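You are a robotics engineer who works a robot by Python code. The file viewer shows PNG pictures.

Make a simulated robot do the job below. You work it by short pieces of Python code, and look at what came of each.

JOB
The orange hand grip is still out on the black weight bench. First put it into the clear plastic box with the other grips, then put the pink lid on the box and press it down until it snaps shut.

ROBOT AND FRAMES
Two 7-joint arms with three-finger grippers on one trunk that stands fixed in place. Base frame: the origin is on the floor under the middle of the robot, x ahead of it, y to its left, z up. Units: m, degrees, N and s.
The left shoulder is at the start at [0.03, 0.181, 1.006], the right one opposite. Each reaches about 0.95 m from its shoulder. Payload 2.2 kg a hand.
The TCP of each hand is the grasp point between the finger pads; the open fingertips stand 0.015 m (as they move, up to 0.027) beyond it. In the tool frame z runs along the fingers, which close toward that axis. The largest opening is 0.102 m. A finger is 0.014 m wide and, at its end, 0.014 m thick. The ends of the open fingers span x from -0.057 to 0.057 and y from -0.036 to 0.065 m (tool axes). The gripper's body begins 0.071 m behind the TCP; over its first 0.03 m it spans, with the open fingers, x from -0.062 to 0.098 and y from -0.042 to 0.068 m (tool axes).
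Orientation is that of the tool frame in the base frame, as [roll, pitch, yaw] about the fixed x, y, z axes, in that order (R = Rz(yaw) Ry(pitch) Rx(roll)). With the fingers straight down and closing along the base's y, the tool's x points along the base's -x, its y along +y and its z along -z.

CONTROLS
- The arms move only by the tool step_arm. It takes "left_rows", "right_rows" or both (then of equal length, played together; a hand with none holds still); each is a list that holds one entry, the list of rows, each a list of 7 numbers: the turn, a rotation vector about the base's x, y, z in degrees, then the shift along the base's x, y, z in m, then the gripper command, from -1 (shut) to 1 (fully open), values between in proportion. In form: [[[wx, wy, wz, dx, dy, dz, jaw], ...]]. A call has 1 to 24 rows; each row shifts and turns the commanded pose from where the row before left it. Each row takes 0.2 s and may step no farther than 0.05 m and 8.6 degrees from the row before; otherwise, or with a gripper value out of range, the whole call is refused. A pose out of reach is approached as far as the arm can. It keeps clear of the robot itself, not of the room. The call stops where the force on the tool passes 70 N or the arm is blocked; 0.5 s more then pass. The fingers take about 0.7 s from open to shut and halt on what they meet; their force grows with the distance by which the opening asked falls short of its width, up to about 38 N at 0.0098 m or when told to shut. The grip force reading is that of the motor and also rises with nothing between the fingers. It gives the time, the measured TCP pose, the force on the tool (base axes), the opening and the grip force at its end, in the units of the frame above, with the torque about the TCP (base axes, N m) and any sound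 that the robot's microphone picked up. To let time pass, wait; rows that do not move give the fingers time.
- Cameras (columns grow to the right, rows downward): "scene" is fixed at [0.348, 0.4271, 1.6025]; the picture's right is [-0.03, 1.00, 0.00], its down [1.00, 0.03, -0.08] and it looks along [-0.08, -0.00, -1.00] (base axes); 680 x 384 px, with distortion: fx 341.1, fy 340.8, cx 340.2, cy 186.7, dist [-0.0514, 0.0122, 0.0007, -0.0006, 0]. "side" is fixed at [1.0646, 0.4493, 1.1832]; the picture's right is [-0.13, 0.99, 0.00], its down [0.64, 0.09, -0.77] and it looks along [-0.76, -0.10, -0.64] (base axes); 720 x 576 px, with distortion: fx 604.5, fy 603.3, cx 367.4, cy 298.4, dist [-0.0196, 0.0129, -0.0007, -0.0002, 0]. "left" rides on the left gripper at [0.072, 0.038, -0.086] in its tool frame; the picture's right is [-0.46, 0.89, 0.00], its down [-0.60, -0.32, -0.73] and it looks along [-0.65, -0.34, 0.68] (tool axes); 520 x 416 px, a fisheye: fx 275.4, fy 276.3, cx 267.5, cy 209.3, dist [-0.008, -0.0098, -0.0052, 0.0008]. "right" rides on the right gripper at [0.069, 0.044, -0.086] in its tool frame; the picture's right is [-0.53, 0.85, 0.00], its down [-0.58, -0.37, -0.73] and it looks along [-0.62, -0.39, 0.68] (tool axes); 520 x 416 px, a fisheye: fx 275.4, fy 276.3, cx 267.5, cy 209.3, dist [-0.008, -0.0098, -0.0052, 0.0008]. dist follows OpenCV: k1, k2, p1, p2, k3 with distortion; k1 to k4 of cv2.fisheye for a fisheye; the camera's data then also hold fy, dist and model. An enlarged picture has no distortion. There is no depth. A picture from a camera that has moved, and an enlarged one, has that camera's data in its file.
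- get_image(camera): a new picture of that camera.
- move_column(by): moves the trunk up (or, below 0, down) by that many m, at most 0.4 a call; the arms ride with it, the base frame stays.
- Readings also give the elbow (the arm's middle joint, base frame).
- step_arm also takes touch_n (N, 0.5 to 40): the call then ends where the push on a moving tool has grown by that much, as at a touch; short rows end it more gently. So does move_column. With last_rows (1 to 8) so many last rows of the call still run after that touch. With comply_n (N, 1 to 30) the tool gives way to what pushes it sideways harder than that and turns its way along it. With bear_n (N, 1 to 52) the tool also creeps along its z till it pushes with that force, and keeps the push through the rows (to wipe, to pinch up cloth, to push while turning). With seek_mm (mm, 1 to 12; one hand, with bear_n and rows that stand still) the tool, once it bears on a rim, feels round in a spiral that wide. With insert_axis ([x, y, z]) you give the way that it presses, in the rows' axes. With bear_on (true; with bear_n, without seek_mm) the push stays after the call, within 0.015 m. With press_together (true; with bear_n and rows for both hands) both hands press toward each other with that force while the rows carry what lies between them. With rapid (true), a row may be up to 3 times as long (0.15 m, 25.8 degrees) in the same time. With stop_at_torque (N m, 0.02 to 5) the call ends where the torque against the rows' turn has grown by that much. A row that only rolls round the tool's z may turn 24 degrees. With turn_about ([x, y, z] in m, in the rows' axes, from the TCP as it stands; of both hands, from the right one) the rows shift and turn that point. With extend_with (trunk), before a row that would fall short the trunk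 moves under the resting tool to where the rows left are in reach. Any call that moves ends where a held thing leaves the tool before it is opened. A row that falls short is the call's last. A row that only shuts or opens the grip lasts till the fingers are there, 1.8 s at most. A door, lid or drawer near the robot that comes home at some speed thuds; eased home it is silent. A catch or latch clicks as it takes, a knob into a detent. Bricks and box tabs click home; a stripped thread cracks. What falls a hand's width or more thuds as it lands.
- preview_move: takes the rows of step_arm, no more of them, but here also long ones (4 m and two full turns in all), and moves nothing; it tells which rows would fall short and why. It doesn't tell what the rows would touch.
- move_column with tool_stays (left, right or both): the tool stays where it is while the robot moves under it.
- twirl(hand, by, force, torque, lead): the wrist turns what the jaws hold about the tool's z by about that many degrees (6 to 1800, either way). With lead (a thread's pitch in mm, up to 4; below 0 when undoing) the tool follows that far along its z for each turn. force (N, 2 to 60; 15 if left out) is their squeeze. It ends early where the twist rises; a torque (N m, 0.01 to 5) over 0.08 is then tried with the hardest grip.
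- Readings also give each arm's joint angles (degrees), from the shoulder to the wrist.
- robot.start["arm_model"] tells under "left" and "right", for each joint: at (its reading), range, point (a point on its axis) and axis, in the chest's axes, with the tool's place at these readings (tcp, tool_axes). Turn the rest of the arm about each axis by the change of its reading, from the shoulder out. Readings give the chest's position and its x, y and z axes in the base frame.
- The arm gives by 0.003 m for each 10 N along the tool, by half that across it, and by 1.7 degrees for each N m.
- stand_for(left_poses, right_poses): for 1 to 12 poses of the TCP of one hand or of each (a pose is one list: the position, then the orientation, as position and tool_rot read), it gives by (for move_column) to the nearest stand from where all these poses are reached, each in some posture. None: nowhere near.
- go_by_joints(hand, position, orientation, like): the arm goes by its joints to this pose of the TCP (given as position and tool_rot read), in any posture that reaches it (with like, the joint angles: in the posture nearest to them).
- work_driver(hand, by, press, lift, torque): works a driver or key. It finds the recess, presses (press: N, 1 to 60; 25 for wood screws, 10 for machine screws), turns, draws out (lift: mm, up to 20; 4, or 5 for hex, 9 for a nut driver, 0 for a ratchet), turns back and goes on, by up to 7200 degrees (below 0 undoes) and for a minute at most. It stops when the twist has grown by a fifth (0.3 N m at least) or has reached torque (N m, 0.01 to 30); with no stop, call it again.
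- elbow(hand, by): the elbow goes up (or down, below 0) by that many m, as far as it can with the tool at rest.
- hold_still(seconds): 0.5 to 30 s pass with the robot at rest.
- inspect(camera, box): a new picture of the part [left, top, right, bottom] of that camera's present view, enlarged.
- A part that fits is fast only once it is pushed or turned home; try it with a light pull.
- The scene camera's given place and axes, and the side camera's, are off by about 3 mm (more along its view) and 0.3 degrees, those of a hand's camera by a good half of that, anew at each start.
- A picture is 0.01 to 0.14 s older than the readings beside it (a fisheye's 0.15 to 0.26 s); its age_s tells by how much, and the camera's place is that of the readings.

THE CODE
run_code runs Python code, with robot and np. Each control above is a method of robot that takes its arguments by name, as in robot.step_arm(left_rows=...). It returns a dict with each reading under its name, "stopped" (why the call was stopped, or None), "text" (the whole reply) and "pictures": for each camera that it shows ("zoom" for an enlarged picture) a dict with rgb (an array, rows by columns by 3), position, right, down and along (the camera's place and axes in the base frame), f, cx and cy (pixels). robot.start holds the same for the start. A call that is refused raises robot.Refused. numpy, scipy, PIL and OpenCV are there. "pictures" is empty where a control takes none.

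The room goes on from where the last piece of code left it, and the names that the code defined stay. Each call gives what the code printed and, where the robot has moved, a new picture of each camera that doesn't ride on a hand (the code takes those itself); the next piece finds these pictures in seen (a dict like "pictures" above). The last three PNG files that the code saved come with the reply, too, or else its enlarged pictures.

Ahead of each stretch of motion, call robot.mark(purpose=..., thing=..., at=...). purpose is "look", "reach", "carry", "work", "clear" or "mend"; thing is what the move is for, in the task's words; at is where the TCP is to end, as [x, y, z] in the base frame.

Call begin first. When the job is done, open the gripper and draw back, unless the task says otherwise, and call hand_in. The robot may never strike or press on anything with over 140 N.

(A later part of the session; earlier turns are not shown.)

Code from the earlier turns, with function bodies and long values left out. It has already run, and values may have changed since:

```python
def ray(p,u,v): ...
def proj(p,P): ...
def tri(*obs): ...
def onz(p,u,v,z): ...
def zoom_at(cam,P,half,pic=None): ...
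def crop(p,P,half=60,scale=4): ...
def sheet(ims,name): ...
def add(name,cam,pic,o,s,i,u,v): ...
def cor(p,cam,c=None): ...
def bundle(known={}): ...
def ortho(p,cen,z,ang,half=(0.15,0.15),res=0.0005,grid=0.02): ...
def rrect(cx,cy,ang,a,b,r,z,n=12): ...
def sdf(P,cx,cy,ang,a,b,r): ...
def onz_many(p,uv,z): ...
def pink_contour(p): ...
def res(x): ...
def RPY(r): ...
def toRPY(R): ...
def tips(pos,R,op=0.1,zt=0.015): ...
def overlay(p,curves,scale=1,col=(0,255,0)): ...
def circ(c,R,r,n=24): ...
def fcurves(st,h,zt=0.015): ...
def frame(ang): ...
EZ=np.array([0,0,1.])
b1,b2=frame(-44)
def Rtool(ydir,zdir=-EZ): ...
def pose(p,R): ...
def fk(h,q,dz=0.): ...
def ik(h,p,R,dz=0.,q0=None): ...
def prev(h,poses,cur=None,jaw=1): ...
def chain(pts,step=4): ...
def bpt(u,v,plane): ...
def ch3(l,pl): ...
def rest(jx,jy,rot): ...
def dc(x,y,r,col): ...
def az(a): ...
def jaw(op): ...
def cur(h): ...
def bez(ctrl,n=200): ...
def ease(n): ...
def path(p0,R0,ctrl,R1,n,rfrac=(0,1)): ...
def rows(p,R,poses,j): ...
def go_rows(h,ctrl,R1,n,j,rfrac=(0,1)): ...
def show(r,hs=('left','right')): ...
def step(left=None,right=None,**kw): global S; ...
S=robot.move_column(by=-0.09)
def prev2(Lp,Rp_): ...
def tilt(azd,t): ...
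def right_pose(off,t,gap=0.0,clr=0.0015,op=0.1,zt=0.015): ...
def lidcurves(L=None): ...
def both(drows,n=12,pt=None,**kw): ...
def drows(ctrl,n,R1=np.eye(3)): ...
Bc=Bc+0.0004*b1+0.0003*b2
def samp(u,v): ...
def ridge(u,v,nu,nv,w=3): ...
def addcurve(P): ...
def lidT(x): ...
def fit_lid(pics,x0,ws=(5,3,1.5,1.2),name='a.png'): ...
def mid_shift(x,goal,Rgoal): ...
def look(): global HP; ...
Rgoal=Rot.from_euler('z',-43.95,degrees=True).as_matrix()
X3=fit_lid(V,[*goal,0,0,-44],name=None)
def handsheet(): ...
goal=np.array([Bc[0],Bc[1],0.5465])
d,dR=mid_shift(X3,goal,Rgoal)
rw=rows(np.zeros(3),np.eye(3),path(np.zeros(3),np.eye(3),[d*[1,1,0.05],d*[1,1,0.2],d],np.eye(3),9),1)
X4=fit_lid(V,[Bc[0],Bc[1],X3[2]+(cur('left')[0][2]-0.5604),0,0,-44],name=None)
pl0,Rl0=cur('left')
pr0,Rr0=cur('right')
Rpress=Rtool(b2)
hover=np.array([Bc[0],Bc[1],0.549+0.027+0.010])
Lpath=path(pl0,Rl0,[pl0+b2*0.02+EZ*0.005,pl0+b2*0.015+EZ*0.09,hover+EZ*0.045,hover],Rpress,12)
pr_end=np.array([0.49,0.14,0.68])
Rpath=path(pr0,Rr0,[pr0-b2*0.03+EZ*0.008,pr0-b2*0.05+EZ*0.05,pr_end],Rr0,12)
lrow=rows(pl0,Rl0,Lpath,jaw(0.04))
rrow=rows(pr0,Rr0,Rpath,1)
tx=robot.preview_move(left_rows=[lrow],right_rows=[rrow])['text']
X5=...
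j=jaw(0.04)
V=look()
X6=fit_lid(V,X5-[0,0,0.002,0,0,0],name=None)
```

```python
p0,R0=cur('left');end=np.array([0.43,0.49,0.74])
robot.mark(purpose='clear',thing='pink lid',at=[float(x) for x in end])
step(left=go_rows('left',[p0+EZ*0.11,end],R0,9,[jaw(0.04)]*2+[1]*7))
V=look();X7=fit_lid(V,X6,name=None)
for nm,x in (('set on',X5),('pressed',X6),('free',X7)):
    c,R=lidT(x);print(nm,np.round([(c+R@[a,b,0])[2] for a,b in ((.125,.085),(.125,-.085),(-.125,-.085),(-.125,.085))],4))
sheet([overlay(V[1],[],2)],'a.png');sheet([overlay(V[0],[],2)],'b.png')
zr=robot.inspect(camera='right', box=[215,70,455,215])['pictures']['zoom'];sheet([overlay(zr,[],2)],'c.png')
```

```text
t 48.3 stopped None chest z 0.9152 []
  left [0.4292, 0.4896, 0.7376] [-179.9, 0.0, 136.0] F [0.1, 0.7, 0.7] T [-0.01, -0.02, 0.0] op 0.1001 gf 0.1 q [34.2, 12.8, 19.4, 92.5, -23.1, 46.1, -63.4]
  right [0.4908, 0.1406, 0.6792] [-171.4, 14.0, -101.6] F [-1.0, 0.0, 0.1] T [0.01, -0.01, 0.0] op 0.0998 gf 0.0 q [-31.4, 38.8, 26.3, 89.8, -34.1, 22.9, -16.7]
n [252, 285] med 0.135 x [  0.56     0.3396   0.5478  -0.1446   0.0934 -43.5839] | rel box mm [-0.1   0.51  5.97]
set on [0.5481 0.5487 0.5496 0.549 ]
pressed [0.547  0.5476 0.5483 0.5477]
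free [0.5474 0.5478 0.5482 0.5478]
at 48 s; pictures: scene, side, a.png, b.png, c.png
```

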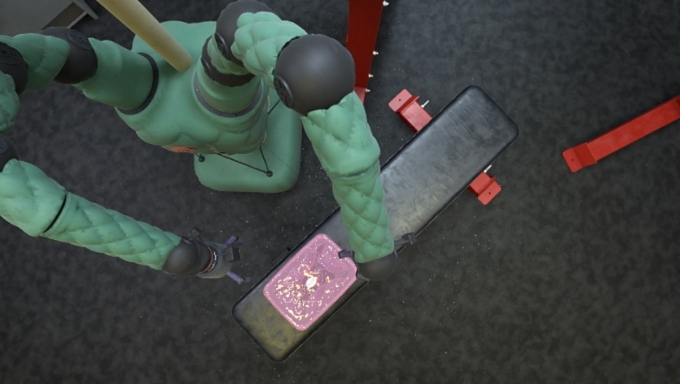

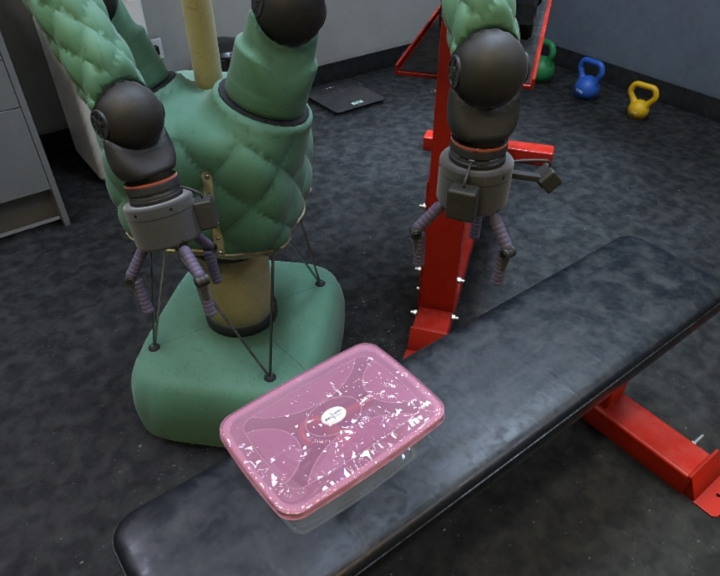

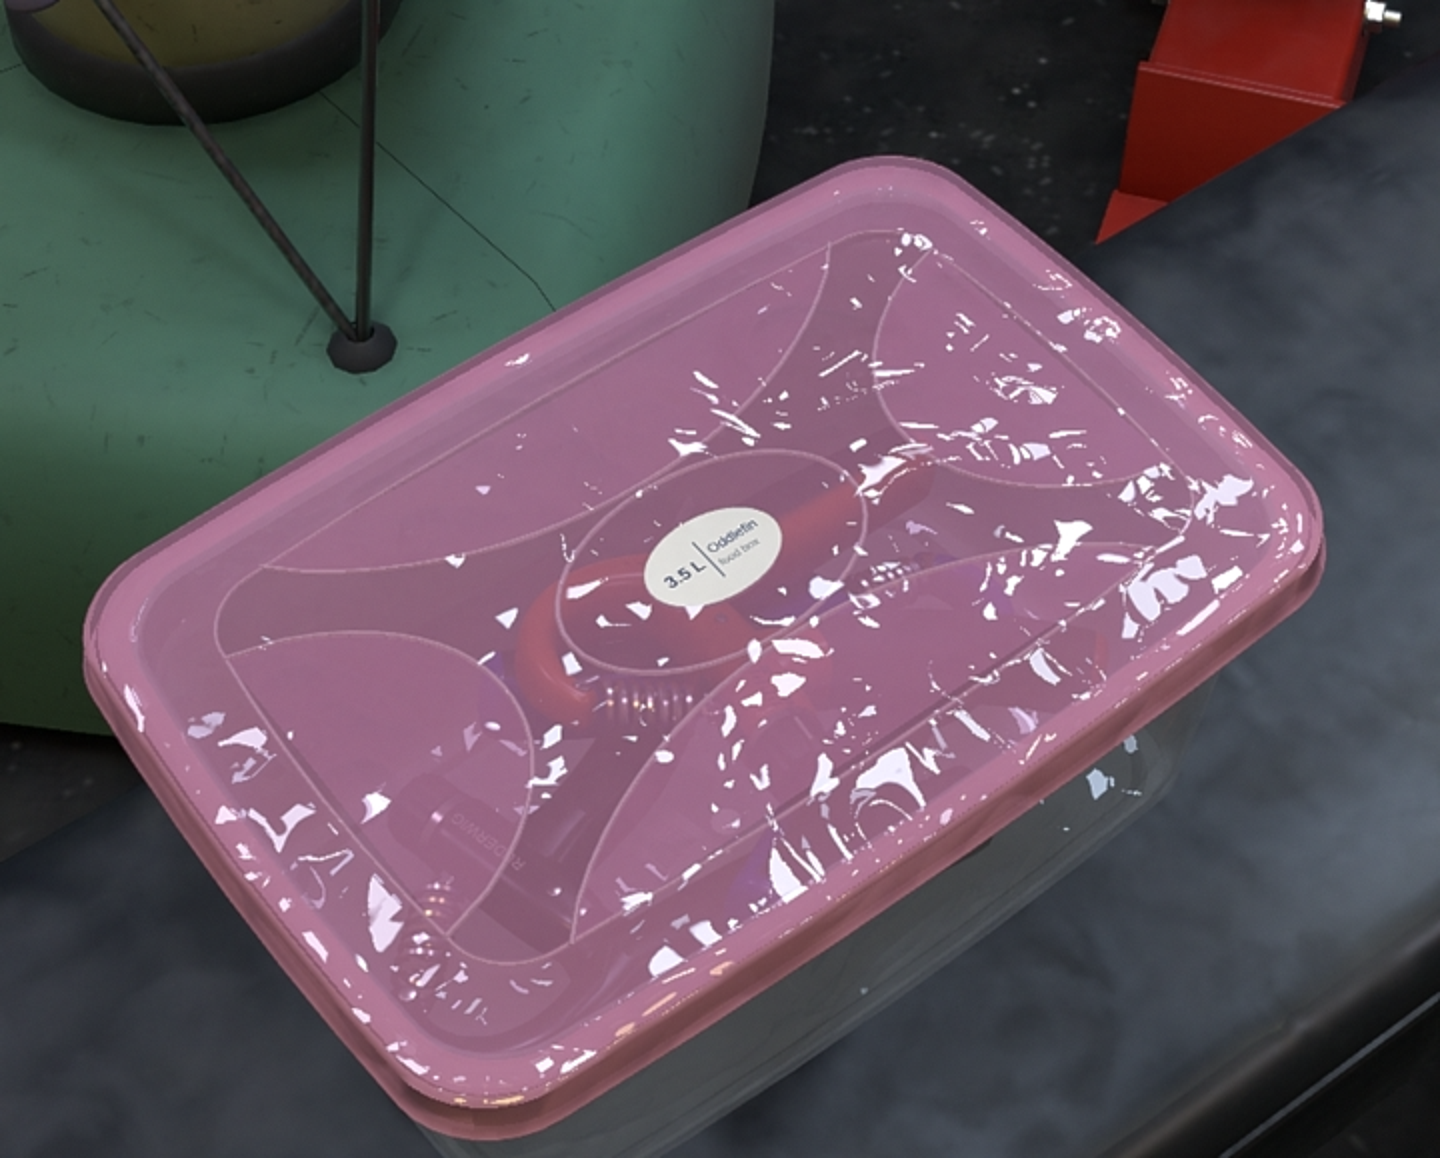

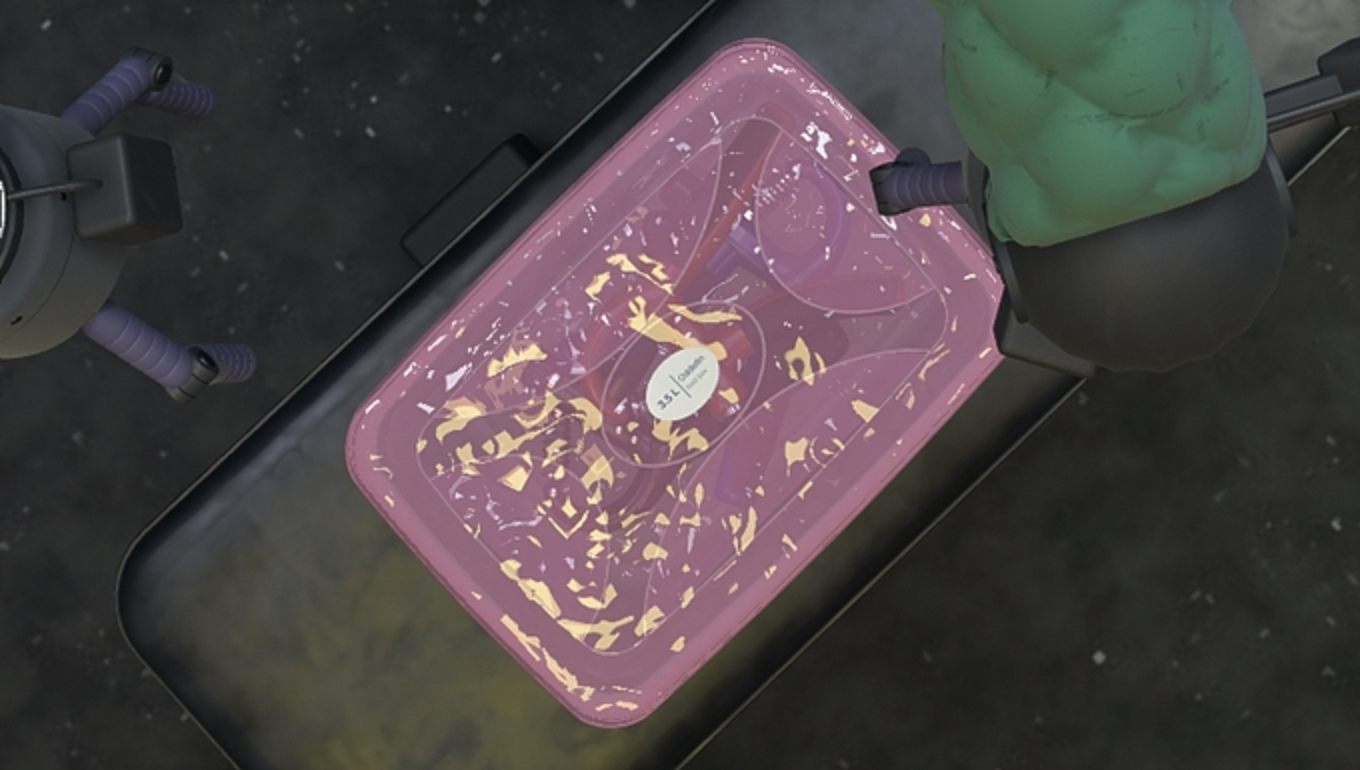

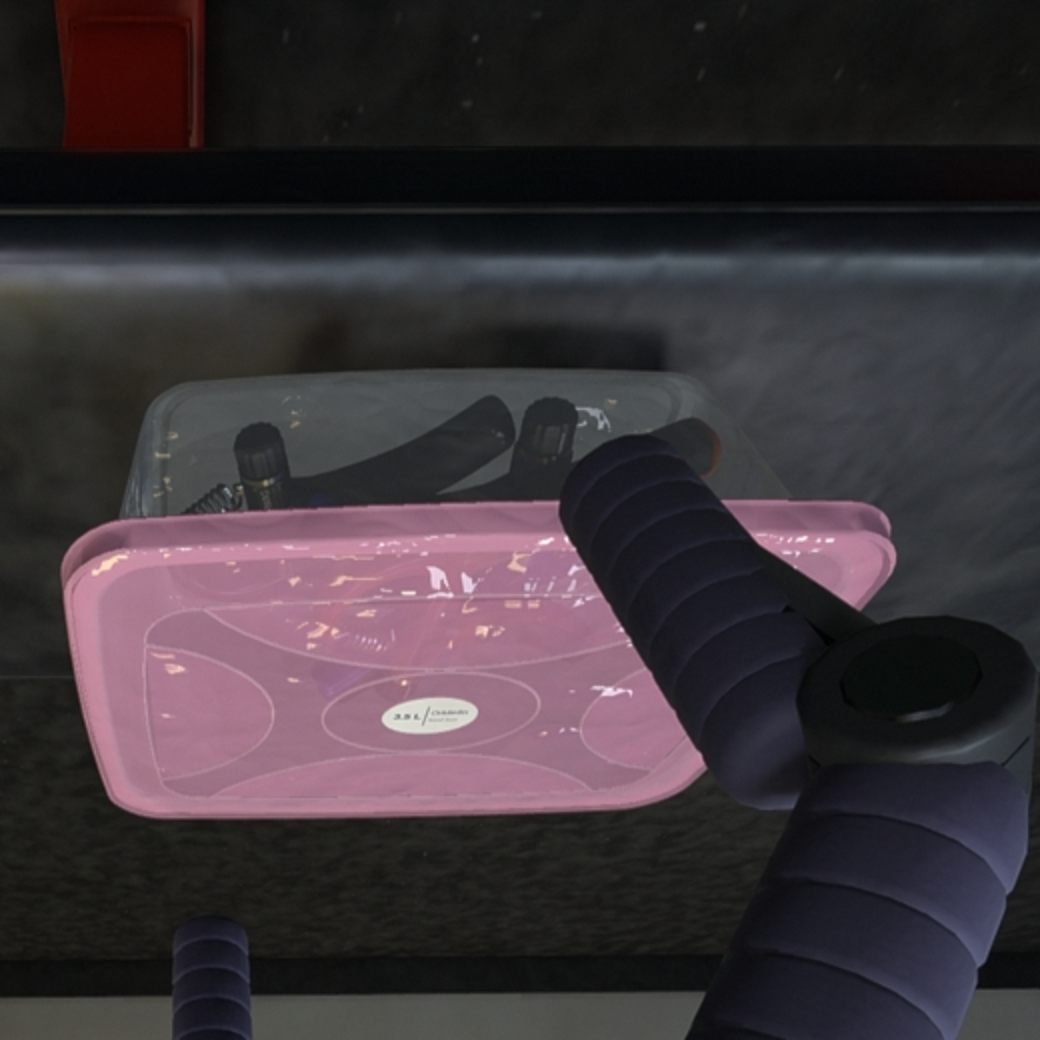

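Request:
hand_in()

```text
Handed in.
```

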